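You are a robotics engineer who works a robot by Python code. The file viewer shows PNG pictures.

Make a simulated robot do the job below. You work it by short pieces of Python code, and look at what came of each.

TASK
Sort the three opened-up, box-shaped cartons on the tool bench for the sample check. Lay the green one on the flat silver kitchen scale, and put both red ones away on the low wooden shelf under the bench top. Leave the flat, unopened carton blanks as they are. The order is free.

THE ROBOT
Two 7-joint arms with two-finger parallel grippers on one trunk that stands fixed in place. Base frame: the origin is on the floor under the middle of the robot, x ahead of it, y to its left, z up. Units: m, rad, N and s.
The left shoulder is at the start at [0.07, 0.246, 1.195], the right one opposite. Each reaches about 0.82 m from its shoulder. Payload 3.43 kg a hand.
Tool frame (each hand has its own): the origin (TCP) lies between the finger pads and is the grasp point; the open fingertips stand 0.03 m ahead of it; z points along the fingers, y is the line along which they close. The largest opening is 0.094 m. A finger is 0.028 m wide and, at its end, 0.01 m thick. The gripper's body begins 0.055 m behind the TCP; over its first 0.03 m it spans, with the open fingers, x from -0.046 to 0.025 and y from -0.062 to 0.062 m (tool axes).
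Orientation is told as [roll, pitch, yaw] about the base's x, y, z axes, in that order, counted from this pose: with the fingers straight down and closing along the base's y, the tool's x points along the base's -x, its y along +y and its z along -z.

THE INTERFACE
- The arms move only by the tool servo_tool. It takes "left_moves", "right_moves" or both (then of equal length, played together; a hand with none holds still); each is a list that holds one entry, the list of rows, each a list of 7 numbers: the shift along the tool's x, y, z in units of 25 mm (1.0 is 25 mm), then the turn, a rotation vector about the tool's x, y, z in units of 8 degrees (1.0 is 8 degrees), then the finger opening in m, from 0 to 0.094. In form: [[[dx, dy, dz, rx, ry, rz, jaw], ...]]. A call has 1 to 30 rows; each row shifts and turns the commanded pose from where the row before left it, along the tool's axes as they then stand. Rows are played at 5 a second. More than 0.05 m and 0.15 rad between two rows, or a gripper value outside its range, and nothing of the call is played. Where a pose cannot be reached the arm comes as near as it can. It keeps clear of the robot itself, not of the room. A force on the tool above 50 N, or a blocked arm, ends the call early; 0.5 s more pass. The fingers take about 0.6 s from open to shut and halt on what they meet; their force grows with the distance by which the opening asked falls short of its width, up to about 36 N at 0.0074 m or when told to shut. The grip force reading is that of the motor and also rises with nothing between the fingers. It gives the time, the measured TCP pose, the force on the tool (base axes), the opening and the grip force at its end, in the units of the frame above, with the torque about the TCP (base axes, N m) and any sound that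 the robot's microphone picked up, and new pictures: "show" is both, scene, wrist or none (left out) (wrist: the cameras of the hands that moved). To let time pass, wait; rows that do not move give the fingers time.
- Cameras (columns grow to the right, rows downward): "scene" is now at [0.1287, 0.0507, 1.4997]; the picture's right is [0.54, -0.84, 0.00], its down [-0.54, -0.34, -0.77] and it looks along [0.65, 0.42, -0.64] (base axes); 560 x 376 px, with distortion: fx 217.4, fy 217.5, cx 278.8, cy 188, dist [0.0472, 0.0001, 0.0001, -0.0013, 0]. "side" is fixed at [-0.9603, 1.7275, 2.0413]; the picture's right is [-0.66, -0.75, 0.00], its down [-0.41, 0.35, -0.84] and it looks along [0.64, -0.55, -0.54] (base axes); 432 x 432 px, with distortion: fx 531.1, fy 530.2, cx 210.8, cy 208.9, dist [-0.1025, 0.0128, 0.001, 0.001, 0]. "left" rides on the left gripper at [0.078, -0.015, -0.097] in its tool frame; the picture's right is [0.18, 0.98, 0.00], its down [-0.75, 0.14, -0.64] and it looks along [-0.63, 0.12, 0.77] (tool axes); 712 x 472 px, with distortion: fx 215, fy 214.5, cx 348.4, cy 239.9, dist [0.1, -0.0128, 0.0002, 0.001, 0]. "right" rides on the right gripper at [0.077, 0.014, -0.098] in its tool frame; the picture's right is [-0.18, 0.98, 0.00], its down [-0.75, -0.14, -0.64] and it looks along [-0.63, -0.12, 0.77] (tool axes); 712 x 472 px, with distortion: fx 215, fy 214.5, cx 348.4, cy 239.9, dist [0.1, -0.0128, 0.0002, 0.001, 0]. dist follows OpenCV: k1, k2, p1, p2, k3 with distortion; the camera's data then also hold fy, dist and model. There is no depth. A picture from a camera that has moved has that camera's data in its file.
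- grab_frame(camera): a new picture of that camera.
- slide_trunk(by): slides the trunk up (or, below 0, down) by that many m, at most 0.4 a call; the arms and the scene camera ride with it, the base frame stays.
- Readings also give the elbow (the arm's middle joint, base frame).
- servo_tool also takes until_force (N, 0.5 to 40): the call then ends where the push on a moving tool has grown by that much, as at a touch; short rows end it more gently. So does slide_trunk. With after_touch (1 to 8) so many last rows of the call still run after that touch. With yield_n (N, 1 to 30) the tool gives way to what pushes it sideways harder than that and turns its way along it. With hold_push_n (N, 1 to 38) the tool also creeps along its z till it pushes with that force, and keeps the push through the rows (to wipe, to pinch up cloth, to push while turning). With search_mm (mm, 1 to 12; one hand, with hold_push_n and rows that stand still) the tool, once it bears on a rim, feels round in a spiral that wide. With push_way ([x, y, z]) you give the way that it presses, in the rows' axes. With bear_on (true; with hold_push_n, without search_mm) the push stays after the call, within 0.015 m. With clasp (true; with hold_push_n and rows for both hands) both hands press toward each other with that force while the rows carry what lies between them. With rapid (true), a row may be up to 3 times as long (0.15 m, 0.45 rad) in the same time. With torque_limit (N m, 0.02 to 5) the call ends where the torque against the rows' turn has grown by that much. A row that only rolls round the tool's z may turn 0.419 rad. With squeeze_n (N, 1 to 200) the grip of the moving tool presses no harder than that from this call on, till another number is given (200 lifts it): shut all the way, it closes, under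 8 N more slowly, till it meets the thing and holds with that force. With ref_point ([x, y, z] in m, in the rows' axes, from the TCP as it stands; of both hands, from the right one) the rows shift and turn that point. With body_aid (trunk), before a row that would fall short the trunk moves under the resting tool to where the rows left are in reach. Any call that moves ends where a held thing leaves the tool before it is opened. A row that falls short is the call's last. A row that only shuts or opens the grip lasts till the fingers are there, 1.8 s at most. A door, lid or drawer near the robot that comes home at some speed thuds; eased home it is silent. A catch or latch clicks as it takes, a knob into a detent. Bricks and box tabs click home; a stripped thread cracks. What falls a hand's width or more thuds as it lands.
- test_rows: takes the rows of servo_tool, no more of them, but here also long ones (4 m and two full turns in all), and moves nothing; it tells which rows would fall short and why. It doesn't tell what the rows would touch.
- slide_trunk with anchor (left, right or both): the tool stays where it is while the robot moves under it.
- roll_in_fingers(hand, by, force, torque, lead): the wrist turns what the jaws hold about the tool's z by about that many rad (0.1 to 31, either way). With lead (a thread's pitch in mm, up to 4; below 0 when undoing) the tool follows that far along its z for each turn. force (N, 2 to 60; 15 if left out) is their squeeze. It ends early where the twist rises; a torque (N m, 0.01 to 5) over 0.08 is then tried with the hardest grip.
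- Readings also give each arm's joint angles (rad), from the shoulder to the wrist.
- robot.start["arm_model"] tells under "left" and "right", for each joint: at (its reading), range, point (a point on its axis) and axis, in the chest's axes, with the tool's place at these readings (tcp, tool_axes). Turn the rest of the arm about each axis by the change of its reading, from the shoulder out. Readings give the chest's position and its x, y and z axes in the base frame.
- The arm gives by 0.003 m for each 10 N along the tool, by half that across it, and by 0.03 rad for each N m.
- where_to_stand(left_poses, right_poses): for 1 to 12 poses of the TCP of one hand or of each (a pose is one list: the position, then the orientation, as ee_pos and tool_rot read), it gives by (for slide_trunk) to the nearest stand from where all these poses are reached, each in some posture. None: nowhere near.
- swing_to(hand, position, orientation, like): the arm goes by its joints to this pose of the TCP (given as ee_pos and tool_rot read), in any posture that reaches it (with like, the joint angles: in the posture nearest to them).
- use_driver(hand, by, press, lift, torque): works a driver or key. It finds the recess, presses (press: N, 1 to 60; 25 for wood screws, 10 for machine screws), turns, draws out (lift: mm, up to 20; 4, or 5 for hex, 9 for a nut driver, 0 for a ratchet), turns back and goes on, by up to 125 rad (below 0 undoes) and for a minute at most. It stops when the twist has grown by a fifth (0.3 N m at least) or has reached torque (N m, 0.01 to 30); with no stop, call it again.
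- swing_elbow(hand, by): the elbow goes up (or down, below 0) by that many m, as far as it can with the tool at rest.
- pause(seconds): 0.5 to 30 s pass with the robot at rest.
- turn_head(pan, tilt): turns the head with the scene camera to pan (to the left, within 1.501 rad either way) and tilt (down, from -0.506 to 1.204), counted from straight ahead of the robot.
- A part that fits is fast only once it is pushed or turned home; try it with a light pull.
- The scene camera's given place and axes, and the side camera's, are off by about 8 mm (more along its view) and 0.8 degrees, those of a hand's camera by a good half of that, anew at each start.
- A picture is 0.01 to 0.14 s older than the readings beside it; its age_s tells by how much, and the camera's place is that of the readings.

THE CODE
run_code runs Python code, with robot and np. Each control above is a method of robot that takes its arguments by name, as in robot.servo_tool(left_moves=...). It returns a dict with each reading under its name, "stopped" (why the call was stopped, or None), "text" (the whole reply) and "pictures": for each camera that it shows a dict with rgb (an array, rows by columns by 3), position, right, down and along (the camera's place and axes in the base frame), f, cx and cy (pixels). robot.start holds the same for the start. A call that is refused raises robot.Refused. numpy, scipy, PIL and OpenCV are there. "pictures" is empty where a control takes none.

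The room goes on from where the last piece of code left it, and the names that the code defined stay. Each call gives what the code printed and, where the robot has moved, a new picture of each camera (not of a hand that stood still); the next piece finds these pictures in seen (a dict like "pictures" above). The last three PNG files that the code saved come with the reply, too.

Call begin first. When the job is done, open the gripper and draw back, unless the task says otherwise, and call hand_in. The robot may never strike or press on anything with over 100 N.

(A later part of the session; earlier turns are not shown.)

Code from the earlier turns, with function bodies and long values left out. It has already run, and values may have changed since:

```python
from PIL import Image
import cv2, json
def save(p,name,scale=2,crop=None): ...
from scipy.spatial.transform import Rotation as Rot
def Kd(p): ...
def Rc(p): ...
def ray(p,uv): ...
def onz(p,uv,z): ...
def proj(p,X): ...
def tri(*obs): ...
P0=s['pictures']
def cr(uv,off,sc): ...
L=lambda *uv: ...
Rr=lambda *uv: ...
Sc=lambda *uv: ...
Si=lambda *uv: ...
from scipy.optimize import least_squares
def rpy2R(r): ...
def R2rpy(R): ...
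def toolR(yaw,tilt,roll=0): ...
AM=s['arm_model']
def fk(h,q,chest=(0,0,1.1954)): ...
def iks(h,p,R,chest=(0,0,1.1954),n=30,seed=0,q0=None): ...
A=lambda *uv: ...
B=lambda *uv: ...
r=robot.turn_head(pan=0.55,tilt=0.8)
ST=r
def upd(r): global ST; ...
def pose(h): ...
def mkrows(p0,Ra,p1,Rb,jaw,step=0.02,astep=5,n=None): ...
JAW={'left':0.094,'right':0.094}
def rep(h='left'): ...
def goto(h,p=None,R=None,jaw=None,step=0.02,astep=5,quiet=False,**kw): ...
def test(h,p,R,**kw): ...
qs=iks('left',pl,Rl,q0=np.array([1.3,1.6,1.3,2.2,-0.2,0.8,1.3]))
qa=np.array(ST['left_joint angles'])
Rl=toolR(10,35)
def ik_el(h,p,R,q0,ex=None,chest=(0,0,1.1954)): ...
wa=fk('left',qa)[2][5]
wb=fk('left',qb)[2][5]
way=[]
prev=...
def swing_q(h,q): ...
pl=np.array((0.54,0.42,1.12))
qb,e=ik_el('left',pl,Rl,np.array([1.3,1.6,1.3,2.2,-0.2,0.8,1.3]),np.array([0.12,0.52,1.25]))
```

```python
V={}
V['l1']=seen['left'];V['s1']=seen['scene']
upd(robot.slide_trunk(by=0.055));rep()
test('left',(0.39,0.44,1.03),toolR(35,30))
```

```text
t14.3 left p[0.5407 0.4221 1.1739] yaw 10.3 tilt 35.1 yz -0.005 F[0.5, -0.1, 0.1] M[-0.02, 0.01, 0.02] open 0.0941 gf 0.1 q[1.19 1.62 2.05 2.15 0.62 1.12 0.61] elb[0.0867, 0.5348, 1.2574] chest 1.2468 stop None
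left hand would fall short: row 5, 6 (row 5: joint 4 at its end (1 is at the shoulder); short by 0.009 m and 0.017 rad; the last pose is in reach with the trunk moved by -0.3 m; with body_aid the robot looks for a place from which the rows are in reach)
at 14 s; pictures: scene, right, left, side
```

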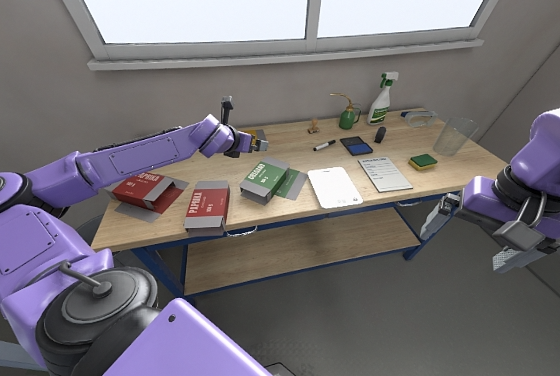

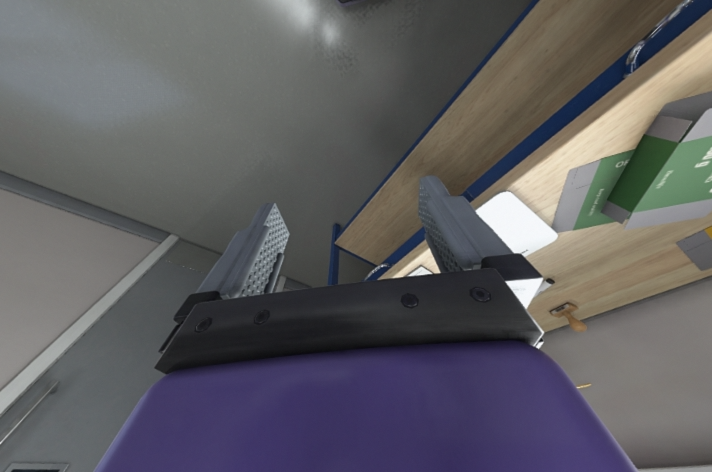

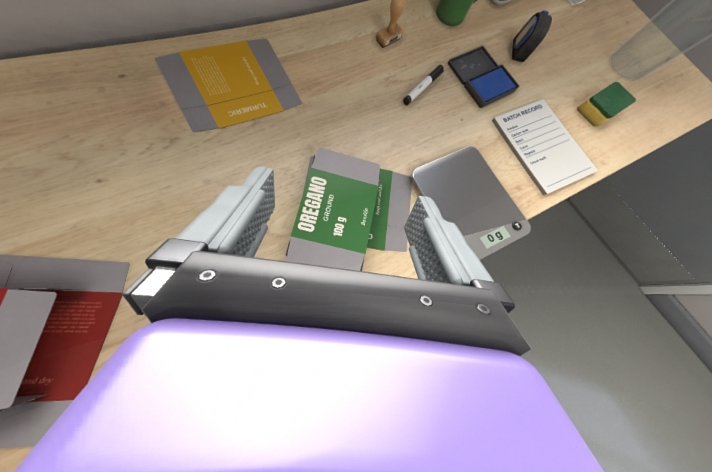

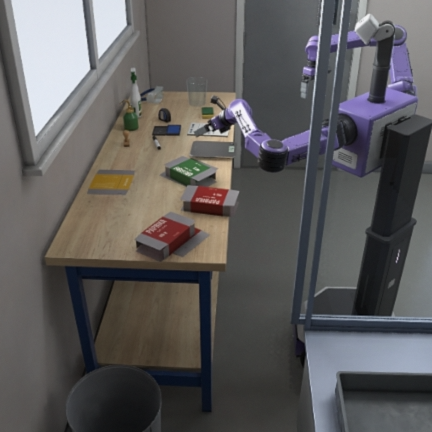

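```python
V['l2']=seen['left'];V['s2']=seen['scene'];V['r2']=seen['right']
r=goto('left',(0.48,0.44,1.07),toolR(20,25),show='wrist');V['l3']=r['pictures']['left']
test('left',(0.42,0.46,1.02),toolR(35,22))
```

```text
t16.2 left p[0.4793 0.4376 1.0705] yaw 19.7 tilt 25.1 yz 0.005 F[0.6, -0.1, -0.5] M[0.0, 0.01, 0.0] open 0.0941 gf 0.0 q[ 1.02  1.78  1.74  2.35 -0.18  1.03  1.4 ] elb[0.0436, 0.5374, 1.2694] chest 1.2475 stop None
every row is in reach
at 16 s; pictures: scene, left, side
```

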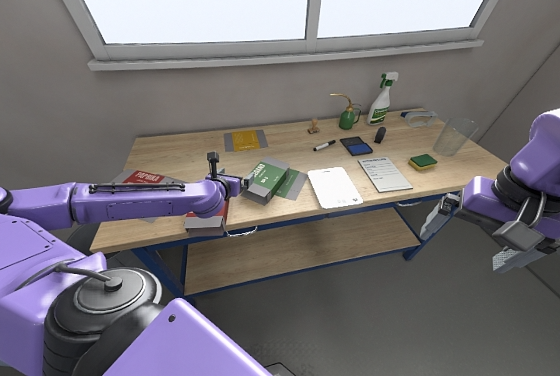

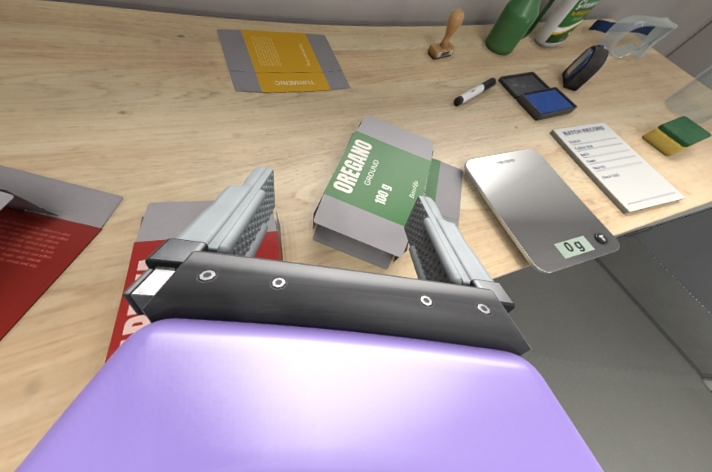

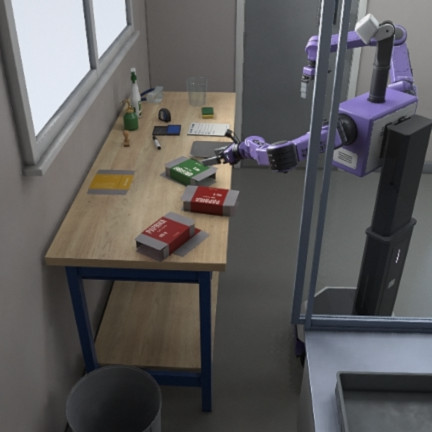

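```python
ch=np.array(ST['chest position']);qr=np.array(ST['right_joint angles'])
for roll in (0,90,-90,180):
    R=toolR(95,5,roll);p=np.array((0.47,0.14,0.97))
    q,e=ik_el('right',p,R,qr,np.array([0.25,-0.4,1.2]),ch)
    print(roll,R[:,0].round(2),q.round(2),round(e,4),fk('right',q,ch)[2][3].round(2))
    test('right',p,R)
```

```text
0 [-0.01  0.09  1.  ] [ 1.04  0.33  1.53  1.32  2.81  0.71 -2.18] 0.0 [ 0.31 -0.31  1.1 ]
every row is in reach
90 [1.   0.09 0.  ] [ 1.04  0.33  1.53  1.32  2.81  0.71 -0.61] 0.0 [ 0.31 -0.31  1.1 ]
every row is in reach
-90 [-1.   -0.09  0.  ] [ 0.58  0.26  2.16  1.5   1.57  0.83 -2.95] 0.0341 [ 0.24 -0.3   1.02]
right hand would fall short: row 10, 11 (row 10: joint 7 at its end (1 is at the shoulder); short by 0.01 m and 0.035 rad; another posture of the arm reaches the last pose; with body_aid the robot looks for a place from which the rows are in reach)
180 [ 0.01 -0.09 -1.  ] [ 1.22  0.3   1.28  1.32  0.47 -0.72 -2.07] 0.0 [ 0.33 -0.31  1.14]
every row is in reach
at 16 s; pictures: scene, side
```

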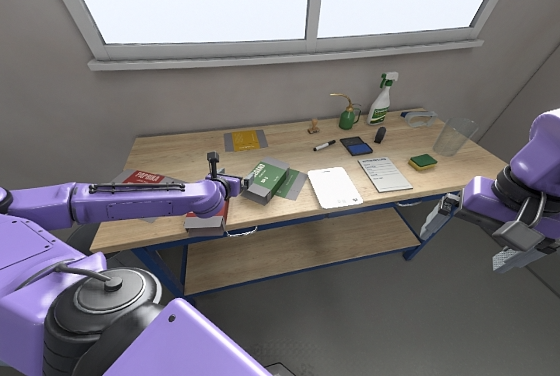

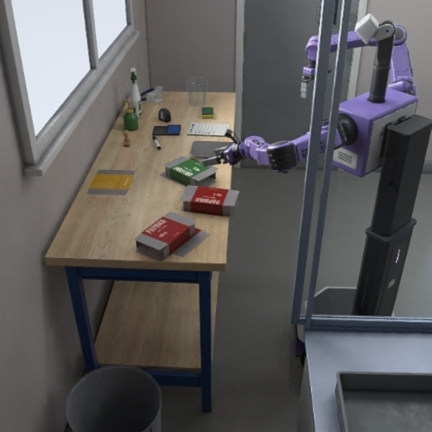

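```python
goto('right',(0.44,0.18,0.95),toolR(100,3,90))
r=goto('left',(0.43,0.41,1.01),toolR(30,22),show='wrist');V['l4']=r['pictures']['left']
V['r4']=robot.grab_frame(camera='right')['pictures']['right']
```

```text
t24.1 right p[0.4408 0.1802 0.9507] yaw 100.1 tilt 3.1 yz -0.998 F[0.1, 0.4, -0.4] M[0.0, 0.01, -0.01] open 0.094 gf 0.0 q[ 0.87  0.18  1.7   1.18  2.5   0.84 -0.56] elb[0.2939, -0.2695, 1.0661] chest 1.2491 stop None
t25.6 left p[0.43  0.409 1.01 ] yaw 30.0 tilt 21.7 yz 0.000 F[0.5, -0.6, 0.8] M[0.01, -0.01, -0.01] open 0.0941 gf 0.1 q[ 0.93  1.63  1.52  2.42 -0.69  1.54  1.51] elb[0.0784, 0.5377, 1.2414] chest 1.2491 stop None
at 26 s; pictures: scene, right, left, side
```

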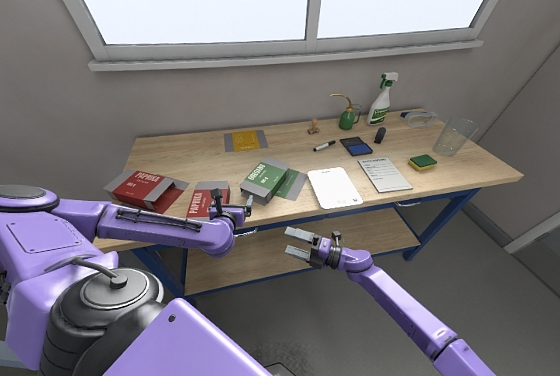

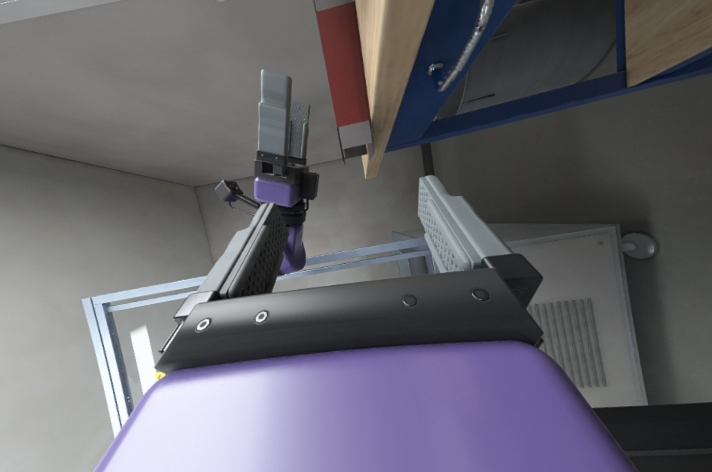

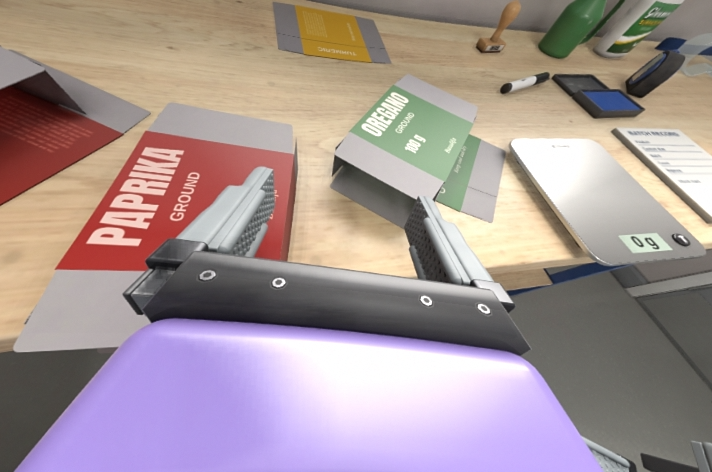

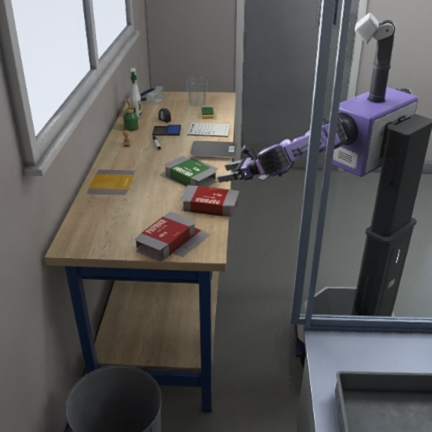

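```python
p=V['r4']
im=Image.fromarray(p['rgb']).crop((200,0,420,240)).resize((1100,1200),Image.LANCZOS);im.save('a.png')
save(V['l4'],'b.png',3,(0,60,520,370))
```

```text
at 26 s; pictures: a.png, b.png
```

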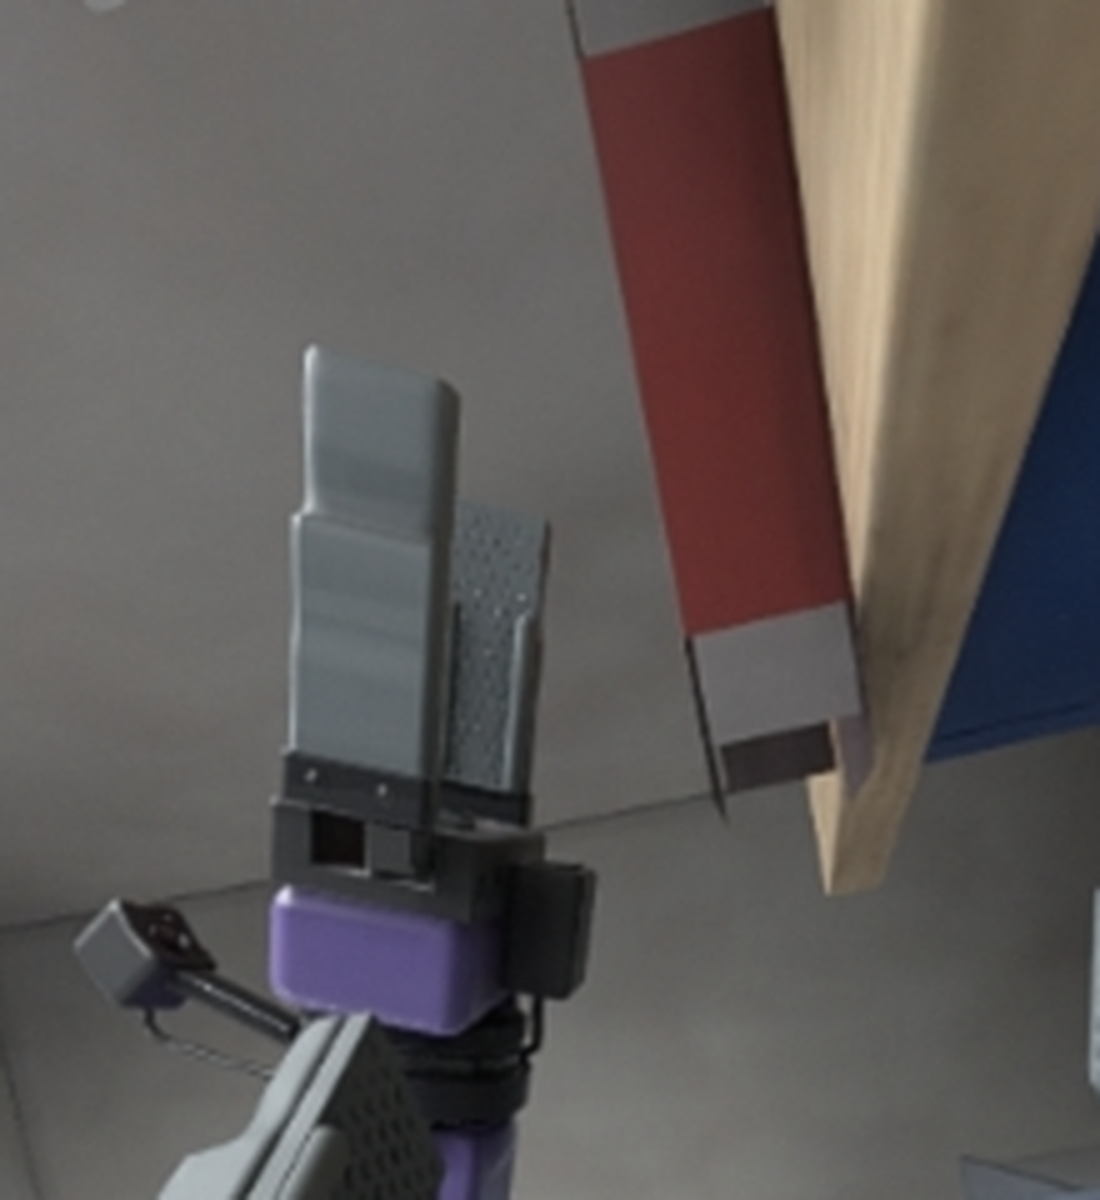

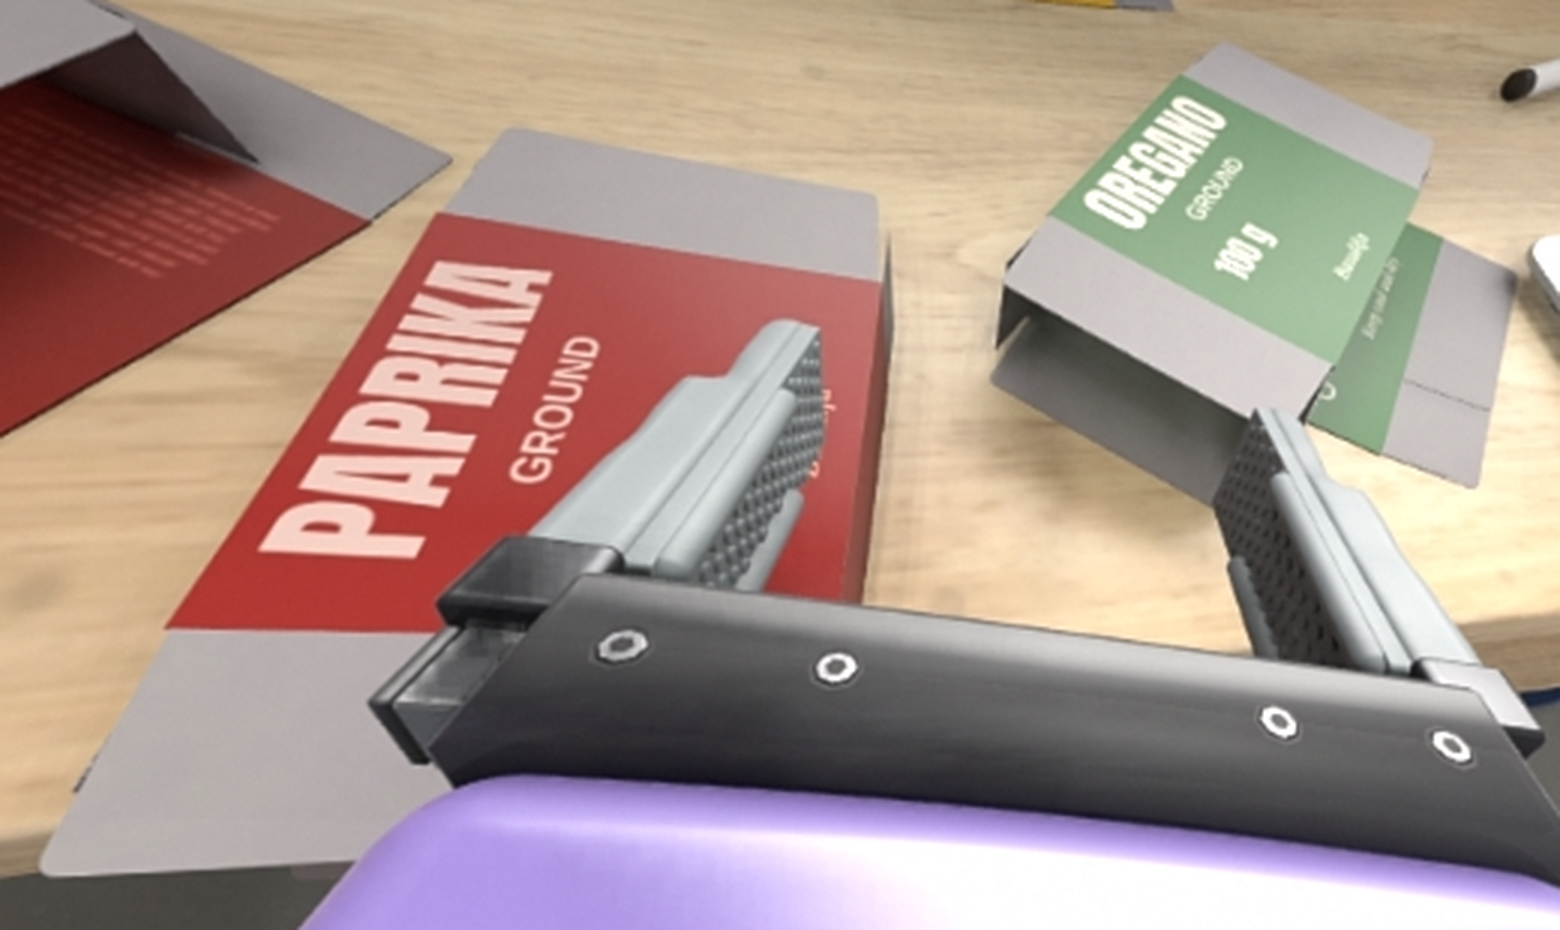

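```python
pT,RT=pose('left')
def onplane(p,uv,P,n):
    o,v=ray(p,uv);return o+v*((P-o)@n)/(v@n)
Q=lambda *uv:(V['r4'],cr(uv,(200,0),5))
ysgn=np.sign((V['r4']['position']-pT)@RT[:,1])
for nm,uv,y in [('tip top',(308,345),.052),('tip bot',(460,388),.047),('step',(295,515),.06),('base top',(288,752),.06),('blk front',(595,868),-.02),('blk front',(595,868),.02),('blk back',(580,992),.0),('far tip bot',(550,522),-.047),('wrist',(528,1090),0)]:
    print(nm,RT.T@(onplane(*Q(*uv),pT+RT[:,1]*y*ysgn,RT[:,1])-pT))
V['l0']=P0['left']
sift=cv2.SIFT_create(contrastThreshold=0.015)
mask=np.full((472,712),255,np.uint8)
cv2.fillPoly(mask,[np.array([(0,472),(115,300),(150,245),(250,160),(285,160),(280,255),(400,265),(400,190),(440,190),(525,290),(540,350),(625,472)])],0)
FE={}
def feats(k):
    if k not in FE:
        g=cv2.cvtColor(V[k]['rgb'],cv2.COLOR_RGB2GRAY);kp,de=sift.detectAndCompute(g,mask);FE[k]=(np.array([a.pt for a in kp])-0.25,de)
    return FE[k]
def rays(p,uvs):
    K,d=Kd(p);n=cv2.undistortPointsIter(np.array(uvs,float).reshape(-1,1,2),K,d,None,None,(3,100,1e-9))[:,0]
    n=np.c_[n,np.ones(len(n))];return n/np.linalg.norm(n,axis=1)[:,None]
def matches(keys):
    M=[]
    for i,a in enumerate(keys):
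        for b in keys[i+1:]:
            (pa,da),(pb,db)=feats(a),feats(b)
            m=[x for x,y in cv2.BFMatcher().knnMatch(da,db,k=2) if x.distance<0.72*y.distance]
            if len(m)<6: continue
            M.append((a,b,rays(V[a],pa[[x.queryIdx for x in m]]),rays(V[b],pb[[x.trainIdx for x in m]])))
    return M
M=matches(['l0','l1','l2','l3','l4']);print([(a,b,len(c)) for a,b,c,d in M])
def fix(p,x):
    R=Rc(p);q=dict(p);q['position']=np.array(p['position'])+R@x[3:6];R=R@Rot.from_rotvec(x[:3]).as_matrix()
    q['right'],q['down'],q['along']=R.T;return q
def epi(x,M):
    out=[]
    for a,b,ra,rb in M:
        A,B=fix(V[a],x),fix(V[b],x);t=B['position']-A['position'];t/=np.linalg.norm(t)
        va,vb=ra@Rc(A).T,rb@Rc(B).T;na,nb=np.cross(t,va),np.cross(t,vb)
        out.append(215*(na*vb).sum(1)/np.sqrt((na**2).sum(1)+(nb**2).sum(1)))
    return np.concatenate(out)
e=epi(np.zeros(6),M);print(np.median(np.abs(e)))
so=least_squares(lambda x:np.r_[epi(x,M),x[:3]/0.008*2,x[3:]/0.004*2],np.zeros(6),loss='cauchy',f_scale=1);XL=so.x;print(XL,np.median(np.abs(epi(XL,M))))
```

```text
tip top [0.015  0.052  0.0298]
tip bot [-0.0135  0.047   0.0304]
step [ 0.0144  0.06   -0.0001]
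base top [ 0.0155  0.06   -0.0445]
blk front [-0.0432 -0.02   -0.0613]
blk front [-0.0486  0.02   -0.0583]
blk back [-0.046   0.     -0.0953]
far tip bot [-0.0151 -0.047   0.0274]
wrist [-0.034  0.    -0.128]
[('l0', 'l1', 21), ('l0', 'l2', 30), ('l0', 'l3', 29), ('l0', 'l4', 26), ('l1', 'l2', 288), ('l1', 'l3', 176), ('l1', 'l4', 66), ('l2', 'l3', 154), ('l2', 'l4', 45), ('l3', 'l4', 176)]
0.4829986239265738
[-0.0012  0.0047 -0.0178 -0.0013  0.0058 -0.0041] 0.3481747277540877
at 26 s; pictures: none, as the robot has not moved
```

```python
def overlay(p,pts,name,crop,sc,lines=()):
    im=np.array(Image.fromarray(p['rgb']).crop(crop).resize(((crop[2]-crop[0])*sc,(crop[3]-crop[1])*sc),Image.LANCZOS))
    T=lambda X:((proj(p,X)-crop[:2]+.5)*sc-.5)
    for X,c in pts:
        for u in T(X): cv2.circle(im,(int(round(u[0])),int(round(u[1]))),3,c,-1)
    for X,c in lines:
        X=np.array(X);X=np.concatenate([np.linspace(X[i],X[i+1],8) for i in range(len(X)-1)])
        cv2.polylines(im,[np.round(T(X)).astype(np.int32)],False,c,1,cv2.LINE_AA)
    Image.fromarray(im).save(name)
tips=np.array([[x,y,0.03] for x in (-.014,.014) for y in (-.047,.047)])@RT.T+pT
im=None
overlay(V['l4'],[(tips,(255,255,0))],'a.png',(220,150,470,270),5)
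overlay(fix(V['l4'],XL),[(tips,(0,255,0))],'b.png',(220,150,470,270),5)
for lab,x in (('raw',np.zeros(6)),('cal',XL)):
    L4=lambda *uv:(fix(V['l4'],x),cr(uv,(0,60),3))
    L0=lambda *uv:(fix(V['l0'],x),cr(uv,(250,50),3))
    print(lab)
    print(tri(L4(165,629),L0(393,268)),tri(L4(437,212),L0(470,502)),tri(L4(879,281),L0(270,574)),tri(L4(38,876),L0(342,155)),sep='\n')
    print('blank',tri(L4(370,222),L0(578,479)))
    print('w right',tri(L0(148,386),Q(690,637)),tri(L4(879,281),Q(583,60)))
```

```text
raw
(array([0.326 , 0.5362, 0.9546]), [0.00629227398959265, 0.006292273989592677])
(array([0.428 , 0.6056, 0.9564]), [0.005964897146476125, 0.005964897146476184])
(array([0.4949, 0.5093, 0.9574]), [0.005634921156182386, 0.00563492115618236])
(array([0.2934, 0.5081, 0.9532]), [0.006645214026085183, 0.006645214026085274])
blank (array([0.4314, 0.6842, 0.9053]), [0.005269389044801357, 0.00526938904480122])
w right (array([0.3927, 0.4369, 0.9512]), [0.0022241200308712, 0.002224120030871129]) (array([0.5018, 0.5136, 0.9538]), [0.00264998591377728, 0.00264998591377698])
cal
(array([0.3236, 0.5314, 0.9578]), [0.0003108143135961244, 0.0003108143135961988])
(array([0.4251, 0.6055, 0.9564]), [0.0005430731044330443, 0.0005430731044332206])
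(array([0.4967, 0.5107, 0.9557]), [0.0006559862268814164, 0.0006559862268816178])
(array([0.292 , 0.5023, 0.9576]), [0.0012766153748779234, 0.0012766153748780223])
blank (array([0.4277, 0.6847, 0.9036]), [0.0012418213455614193, 0.0012418213455611745])
w right (array([0.3966, 0.4343, 0.9521]), [0.000581029600838657, 0.0005810296008387526]) (array([0.4995, 0.5135, 0.9518]), [0.0004178218668802602, 0.0004178218668801642])
at 26 s; pictures: a.png, b.png
```

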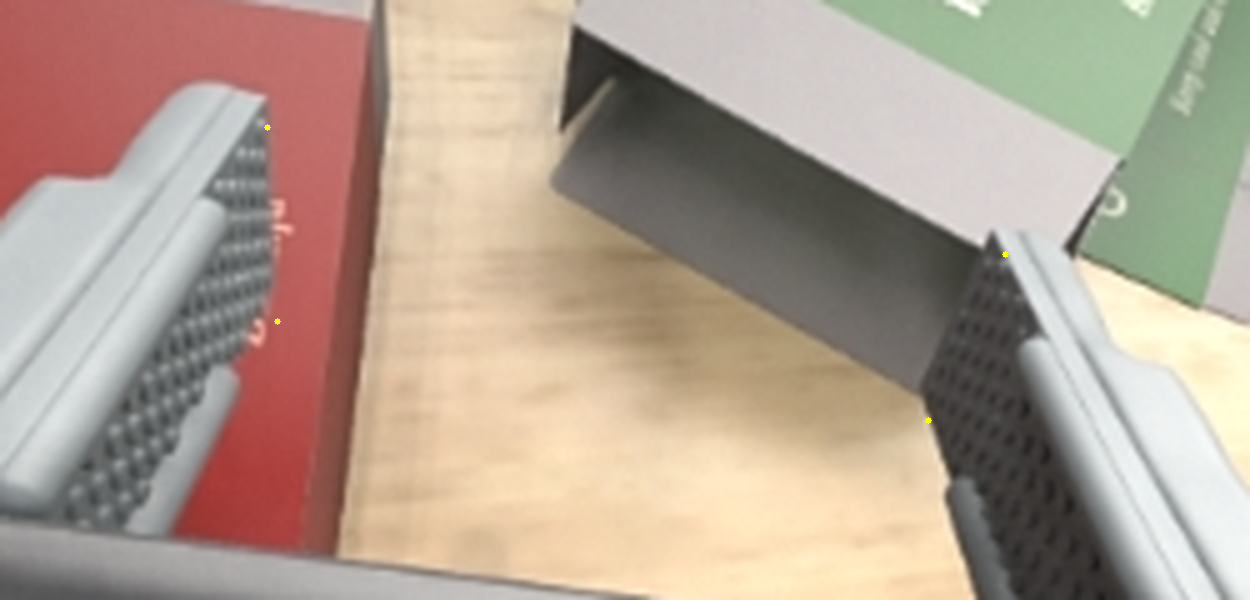

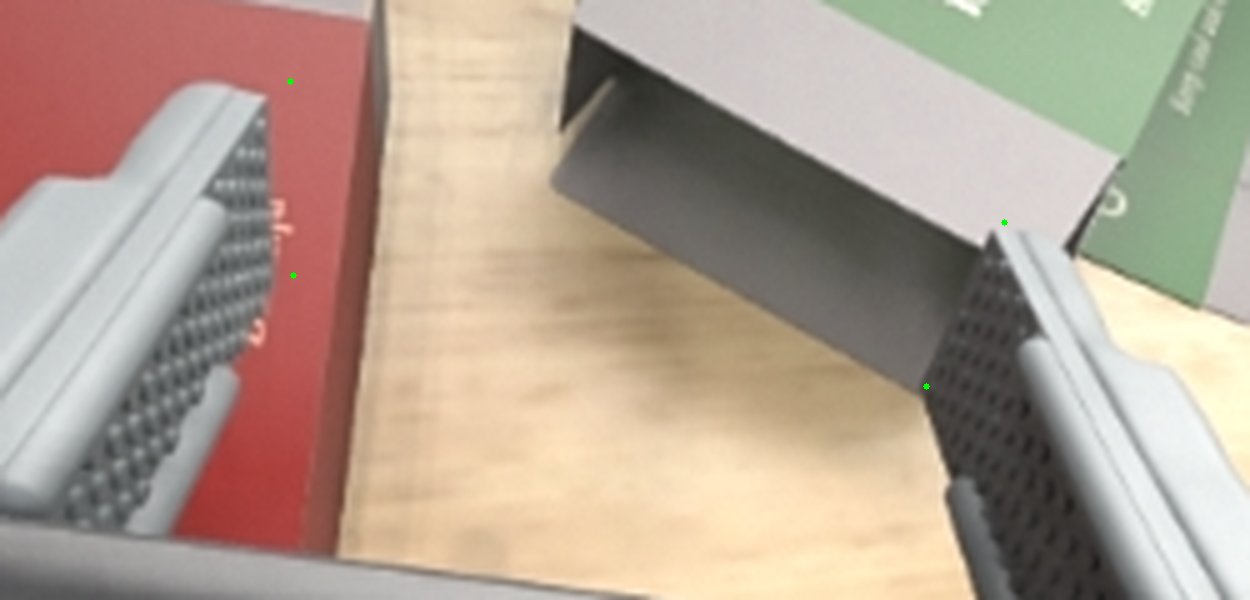

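```python
tipuv=np.array([cr(u,(220,150),5) for u in [(272,290),(922,388),(266,97),(991,232)]])
def cal(M,x0):
    f=lambda x:np.r_[epi(x,M),3*(proj(fix(V['l4'],x),tips)-tipuv).ravel(),x[:3]/0.008*2,x[3:]/0.004*2]
    def g(x):
        e=epi(x,M);e=np.sign(e)*np.sqrt(np.log1p(e**2))
        return np.r_[e,3*(proj(fix(V['l4'],x),tips)-tipuv).ravel(),x[:3]/0.008*2,x[3:]/0.004*2]
    so=least_squares(g,x0);print(so.x,np.median(np.abs(epi(so.x,M))),(proj(fix(V['l4'],so.x),tips)-tipuv).ravel());return so.x
XL=cal(M,XL)
L4=lambda *uv:(fix(V['l4'],XL),cr(uv,(0,60),3))
L0=lambda *uv:(fix(V['l0'],XL),cr(uv,(250,50),3))
print(tri(L4(165,629),L0(393,268)),tri(L4(437,212),L0(470,502)),tri(L4(879,281),L0(270,574)),tri(L4(38,876),L0(342,155)),sep='\n')
print('blank',tri(L4(370,222),L0(578,479)))
a=tri(L0(148,386),Q(690,637))[0];b=tri(L4(879,281),Q(583,60))[0];print(a,b)
d=(b-a);d[2]=0;d/=np.linalg.norm(d);n=np.array([-d[1],d[0],0]);print(np.degrees(np.arctan2(d[1],d[0])))
for nm,uv in [('near top',(690,637)),('near bot',(848,600)),('far top',(583,60)),('far bot',(773,8)),('dust top',(720,747)),('dust bot',(862,713)),('flap',(715,790))]:
    X=onplane(*Q(*uv),a,n);print(nm,round((X-a)@d,4),X[2].round(4))
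# heights of matched features
Z=[]
for A_,B_,ra,rb in M:
    A,B=fix(V[A_],XL),fix(V[B_],XL)
    if np.linalg.norm(A['position']-B['position'])<0.1: continue
    for va,vb in zip(ra@Rc(A).T,rb@Rc(B).T):
        t=np.linalg.lstsq(np.c_[va,-vb],B['position']-A['position'],rcond=None)[0]
        X=A['position']+t[0]*va
        if np.linalg.norm(X-B['position']-t[1]*vb)<0.002: Z.append(X)
Z=np.array(Z);print(np.histogram(Z[:,2],np.arange(0.88,0.97,0.004)))
```

```text
[-0.0081  0.0066 -0.0044 -0.      0.0029 -0.0021] 0.3517910808955376 [ 0.4536  0.1677 -0.9352  1.0205 -0.1112 -0.2912  0.5239 -0.7778]
(array([0.326 , 0.5363, 0.9532]), [0.0017183759216582697, 0.0017183759216582116])
(array([0.431 , 0.6108, 0.9511]), [0.0011505488395631635, 0.0011505488395629417])
(array([0.5037, 0.5135, 0.9488]), [0.0010480232827236777, 0.0010480232827236645])
(array([0.2934, 0.5071, 0.9532]), [0.0023227917753881095, 0.002322791775388015])
blank (array([0.4348, 0.6927, 0.897 ]), [1.7294132848236244e-05, 1.7294132848294086e-05])
[0.395  0.4379 0.9522] [0.5007 0.5107 0.9526]
34.56324785257332
near top -0.0004 0.952
near bot -0.0006 0.9046
far top 0.1276 0.952
far bot 0.1269 0.9032
dust top -0.031 0.9492
dust bot -0.0306 0.9052
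flap -0.0426 0.9531
(array([ 0,  0, 27, 61, 71, 30, 19, 19, 12,  3,  6,  0,  4,  1,  4,  0,  7,
       45,  2,  2,  0,  0]), array([0.88 , 0.884, 0.888, 0.892, 0.896, 0.9  , 0.904, 0.908, 0.912,
       0.916, 0.92 , 0.924, 0.928, 0.932, 0.936, 0.94 , 0.944, 0.948,
       0.952, 0.956, 0.96 , 0.964, 0.968]))
at 26 s; pictures: none, as the robot has not moved
```

```python
aA=a.copy();dA=d.copy();nA=n.copy();yawA=np.degrees(np.arctan2(d[1],d[0]));ZB=0.902
RA=toolR(yawA,20.5)
goto('left',(0.44,0.36,0.97),RA,jaw=0.034)
goto('left',(0.36,0.335,0.945),RA)
pre=aA+dA*(-0.09);pre[2]=0.94
test('left',pre,RA)
```

```text
t27.0 left p[0.4421 0.3605 0.9692] yaw 34.6 tilt 20.7 yz 0.001 F[-0.7, -0.3, 0.0] M[0.0, -0.02, 0.01] open 0.0338 gf 0.0 q[ 0.91  1.33  1.47  2.31 -0.88  1.91  1.4 ] elb[0.1457, 0.5212, 1.1882] chest 1.2491 stop None
t28.5 left p[0.3585 0.3352 0.9459] yaw 34.6 tilt 20.7 yz 0.001 F[-0.3, 0.5, 0.1] M[0.0, 0.01, 0.03] open 0.0338 gf 0.1 q[ 0.76  1.32  1.36  2.44 -1.24  2.18  1.34] elb[0.1335, 0.5223, 1.1713] chest 1.2484 stop None
every row is in reach
at 28 s; pictures: scene, left, side
```

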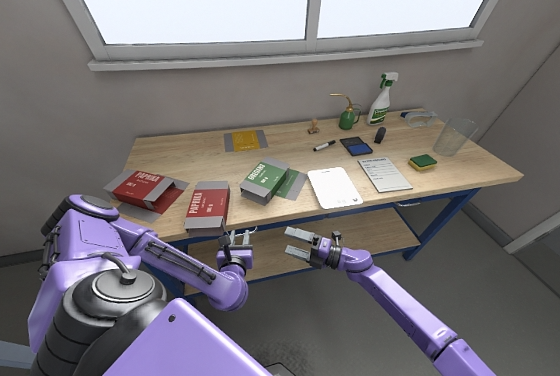

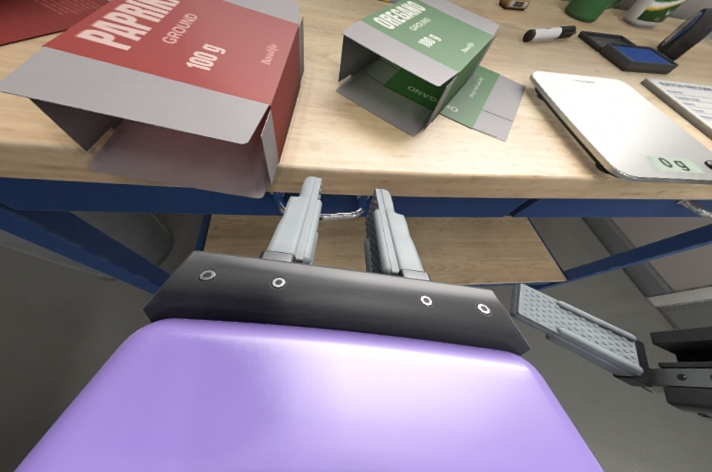

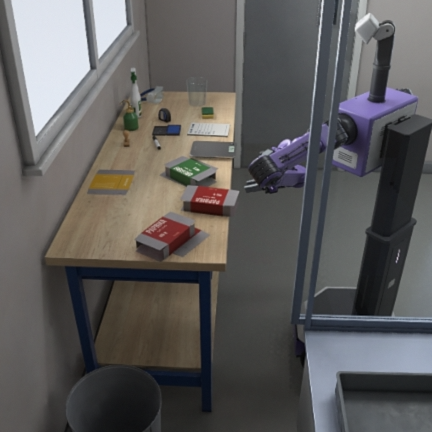

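```python
V['l5']=seen['left']
r=goto('left',pre,RA,step=0.012,show='wrist');V['l6']=r['pictures']['left']
V['r6']=robot.grab_frame(camera='right')['pictures']['right']
def boxlines(a,d,zt,side=1,H=0.049):
    n=np.array([-d[1],d[0],0])*side;o=np.array([a[0],a[1],zt]);up=np.array([0,0,1.])
    P=lambda s_,w,h=0:o+d*s_+n*w-up*h
    c=(0,255,255)
    return [([P(0,0),P(.13,0),P(.13,.12),P(0,.12),P(0,0)],c),([P(0,0),P(-.044,0),P(-.044,.12),P(0,.12)],c),([P(0,0),P(-.031,0),P(-.031,0,H),P(0,0,H),P(0,0)],(255,255,0)),([P(0,0,H),P(-.044,0,H),P(-.044,.12,H)],(0,255,0))]
overlay(fix(V['l6'],XL),[],'a.png',(130,0,450,270),4,boxlines(aA,dA,0.952))
overlay(V['r6'],[],'b.png',(270,0,450,260),5,boxlines(aA,dA,0.952))
```

```text
t30.1 left p[0.3223 0.387  0.9387] yaw 34.6 tilt 20.2 yz 0.002 F[-0.3, 1.0, -1.1] M[0.0, 0.02, -0.05] open 0.0338 gf 0.1 q[ 0.71  1.53  1.26  2.46 -1.26  1.99  1.58] elb[0.0883, 0.5343, 1.214] chest 1.2485 stop None
at 30 s; pictures: scene, left, side, a.png, b.png
```

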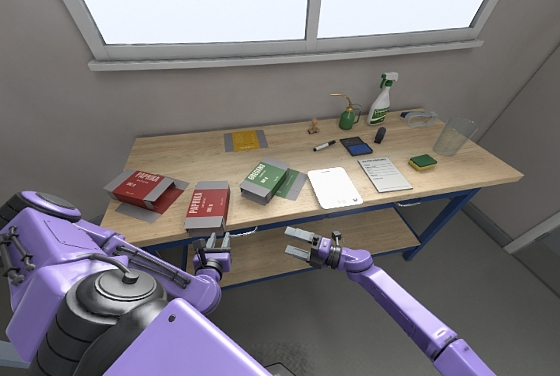

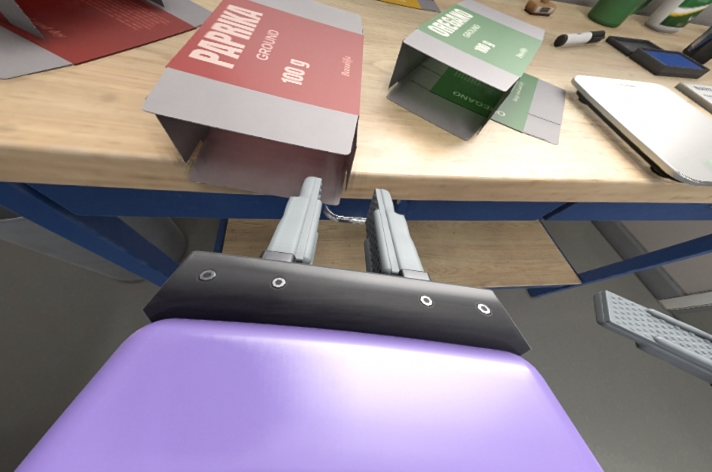

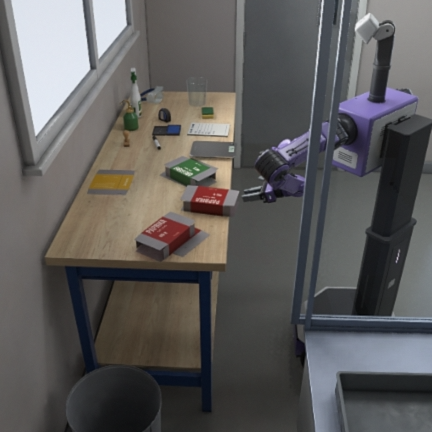

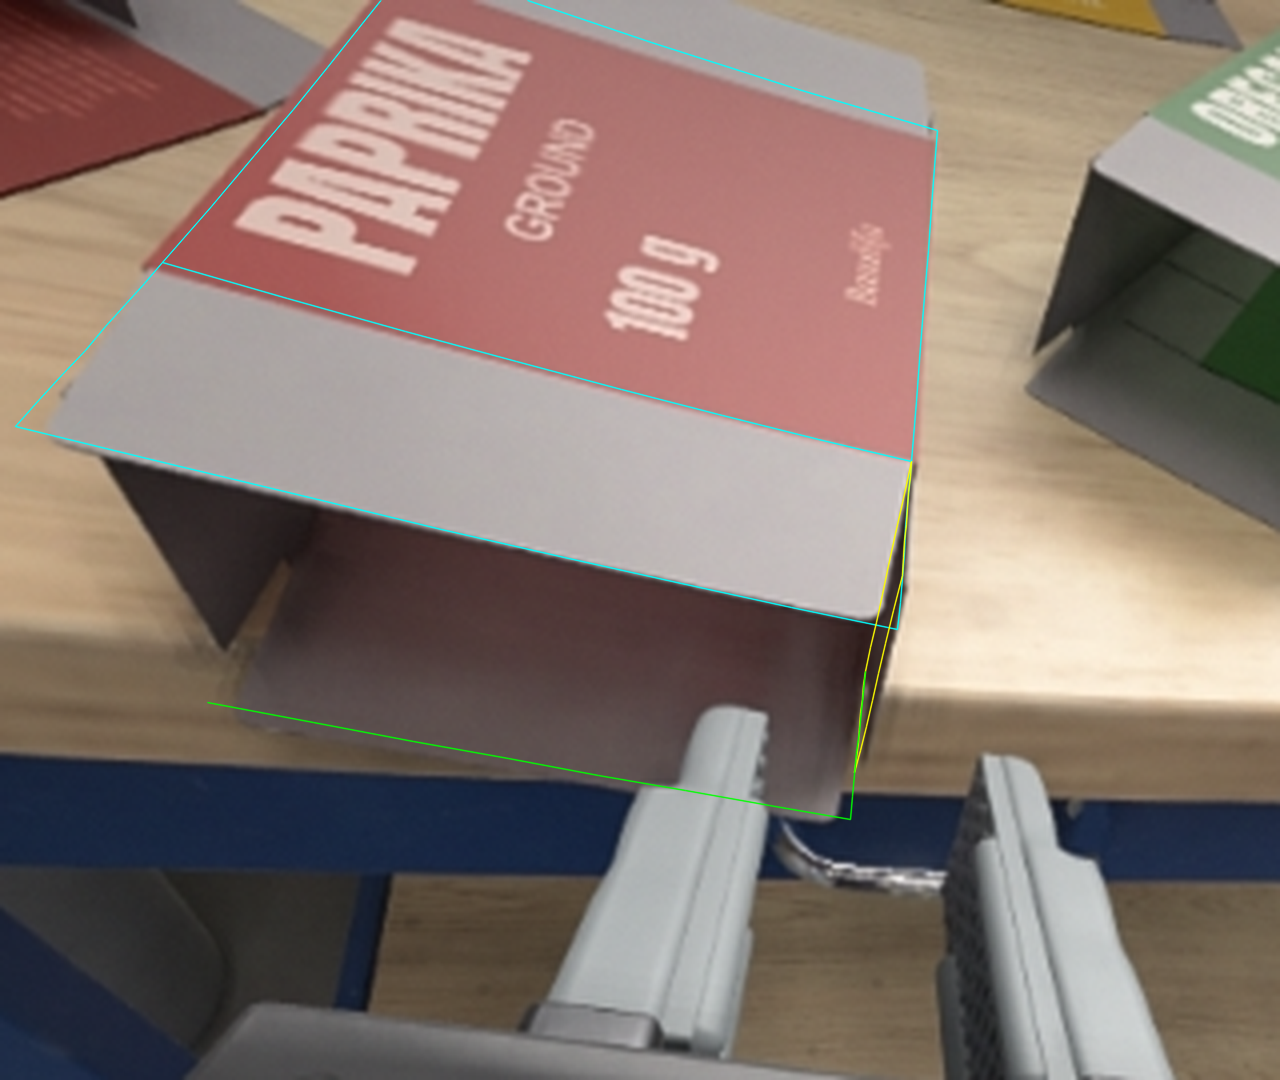

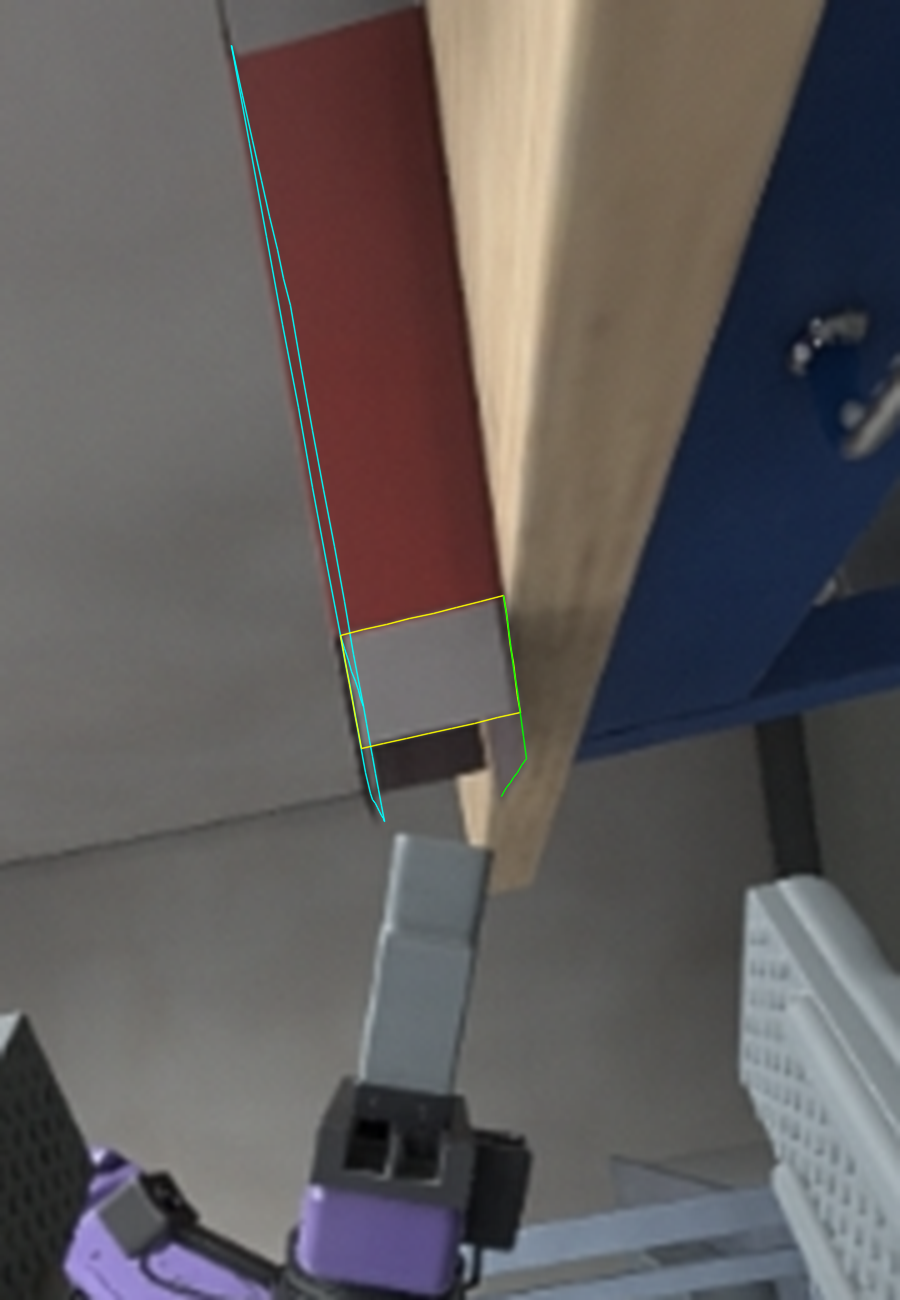

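```python
g=aA+dA*(-0.031);g[2]=0.929
r=goto('left',g,RA,step=0.005,until_force=4,show='wrist');V['l7']=r['pictures']['left']
V['r7']=robot.grab_frame(camera='right')['pictures']['right']
overlay(fix(V['l7'],XL),[],'a.png',(130,0,450,270),4,boxlines(aA,dA,0.952))
overlay(V['r7'],[],'b.png',(290,60,420,240),7,boxlines(aA,dA,0.952))
```

```text
t33.1 left p[0.3677 0.4212 0.93  ] yaw 34.5 tilt 20.2 yz 0.002 F[0.0, -0.5, -0.2] M[-0.01, 0.02, 0.0] open 0.0338 gf 0.2 q[ 0.8   1.54  1.31  2.33 -1.05  1.76  1.69] elb[0.0927, 0.5338, 1.2163] chest 1.2485 stop None
at 33 s; pictures: scene, left, side, a.png, b.png
```

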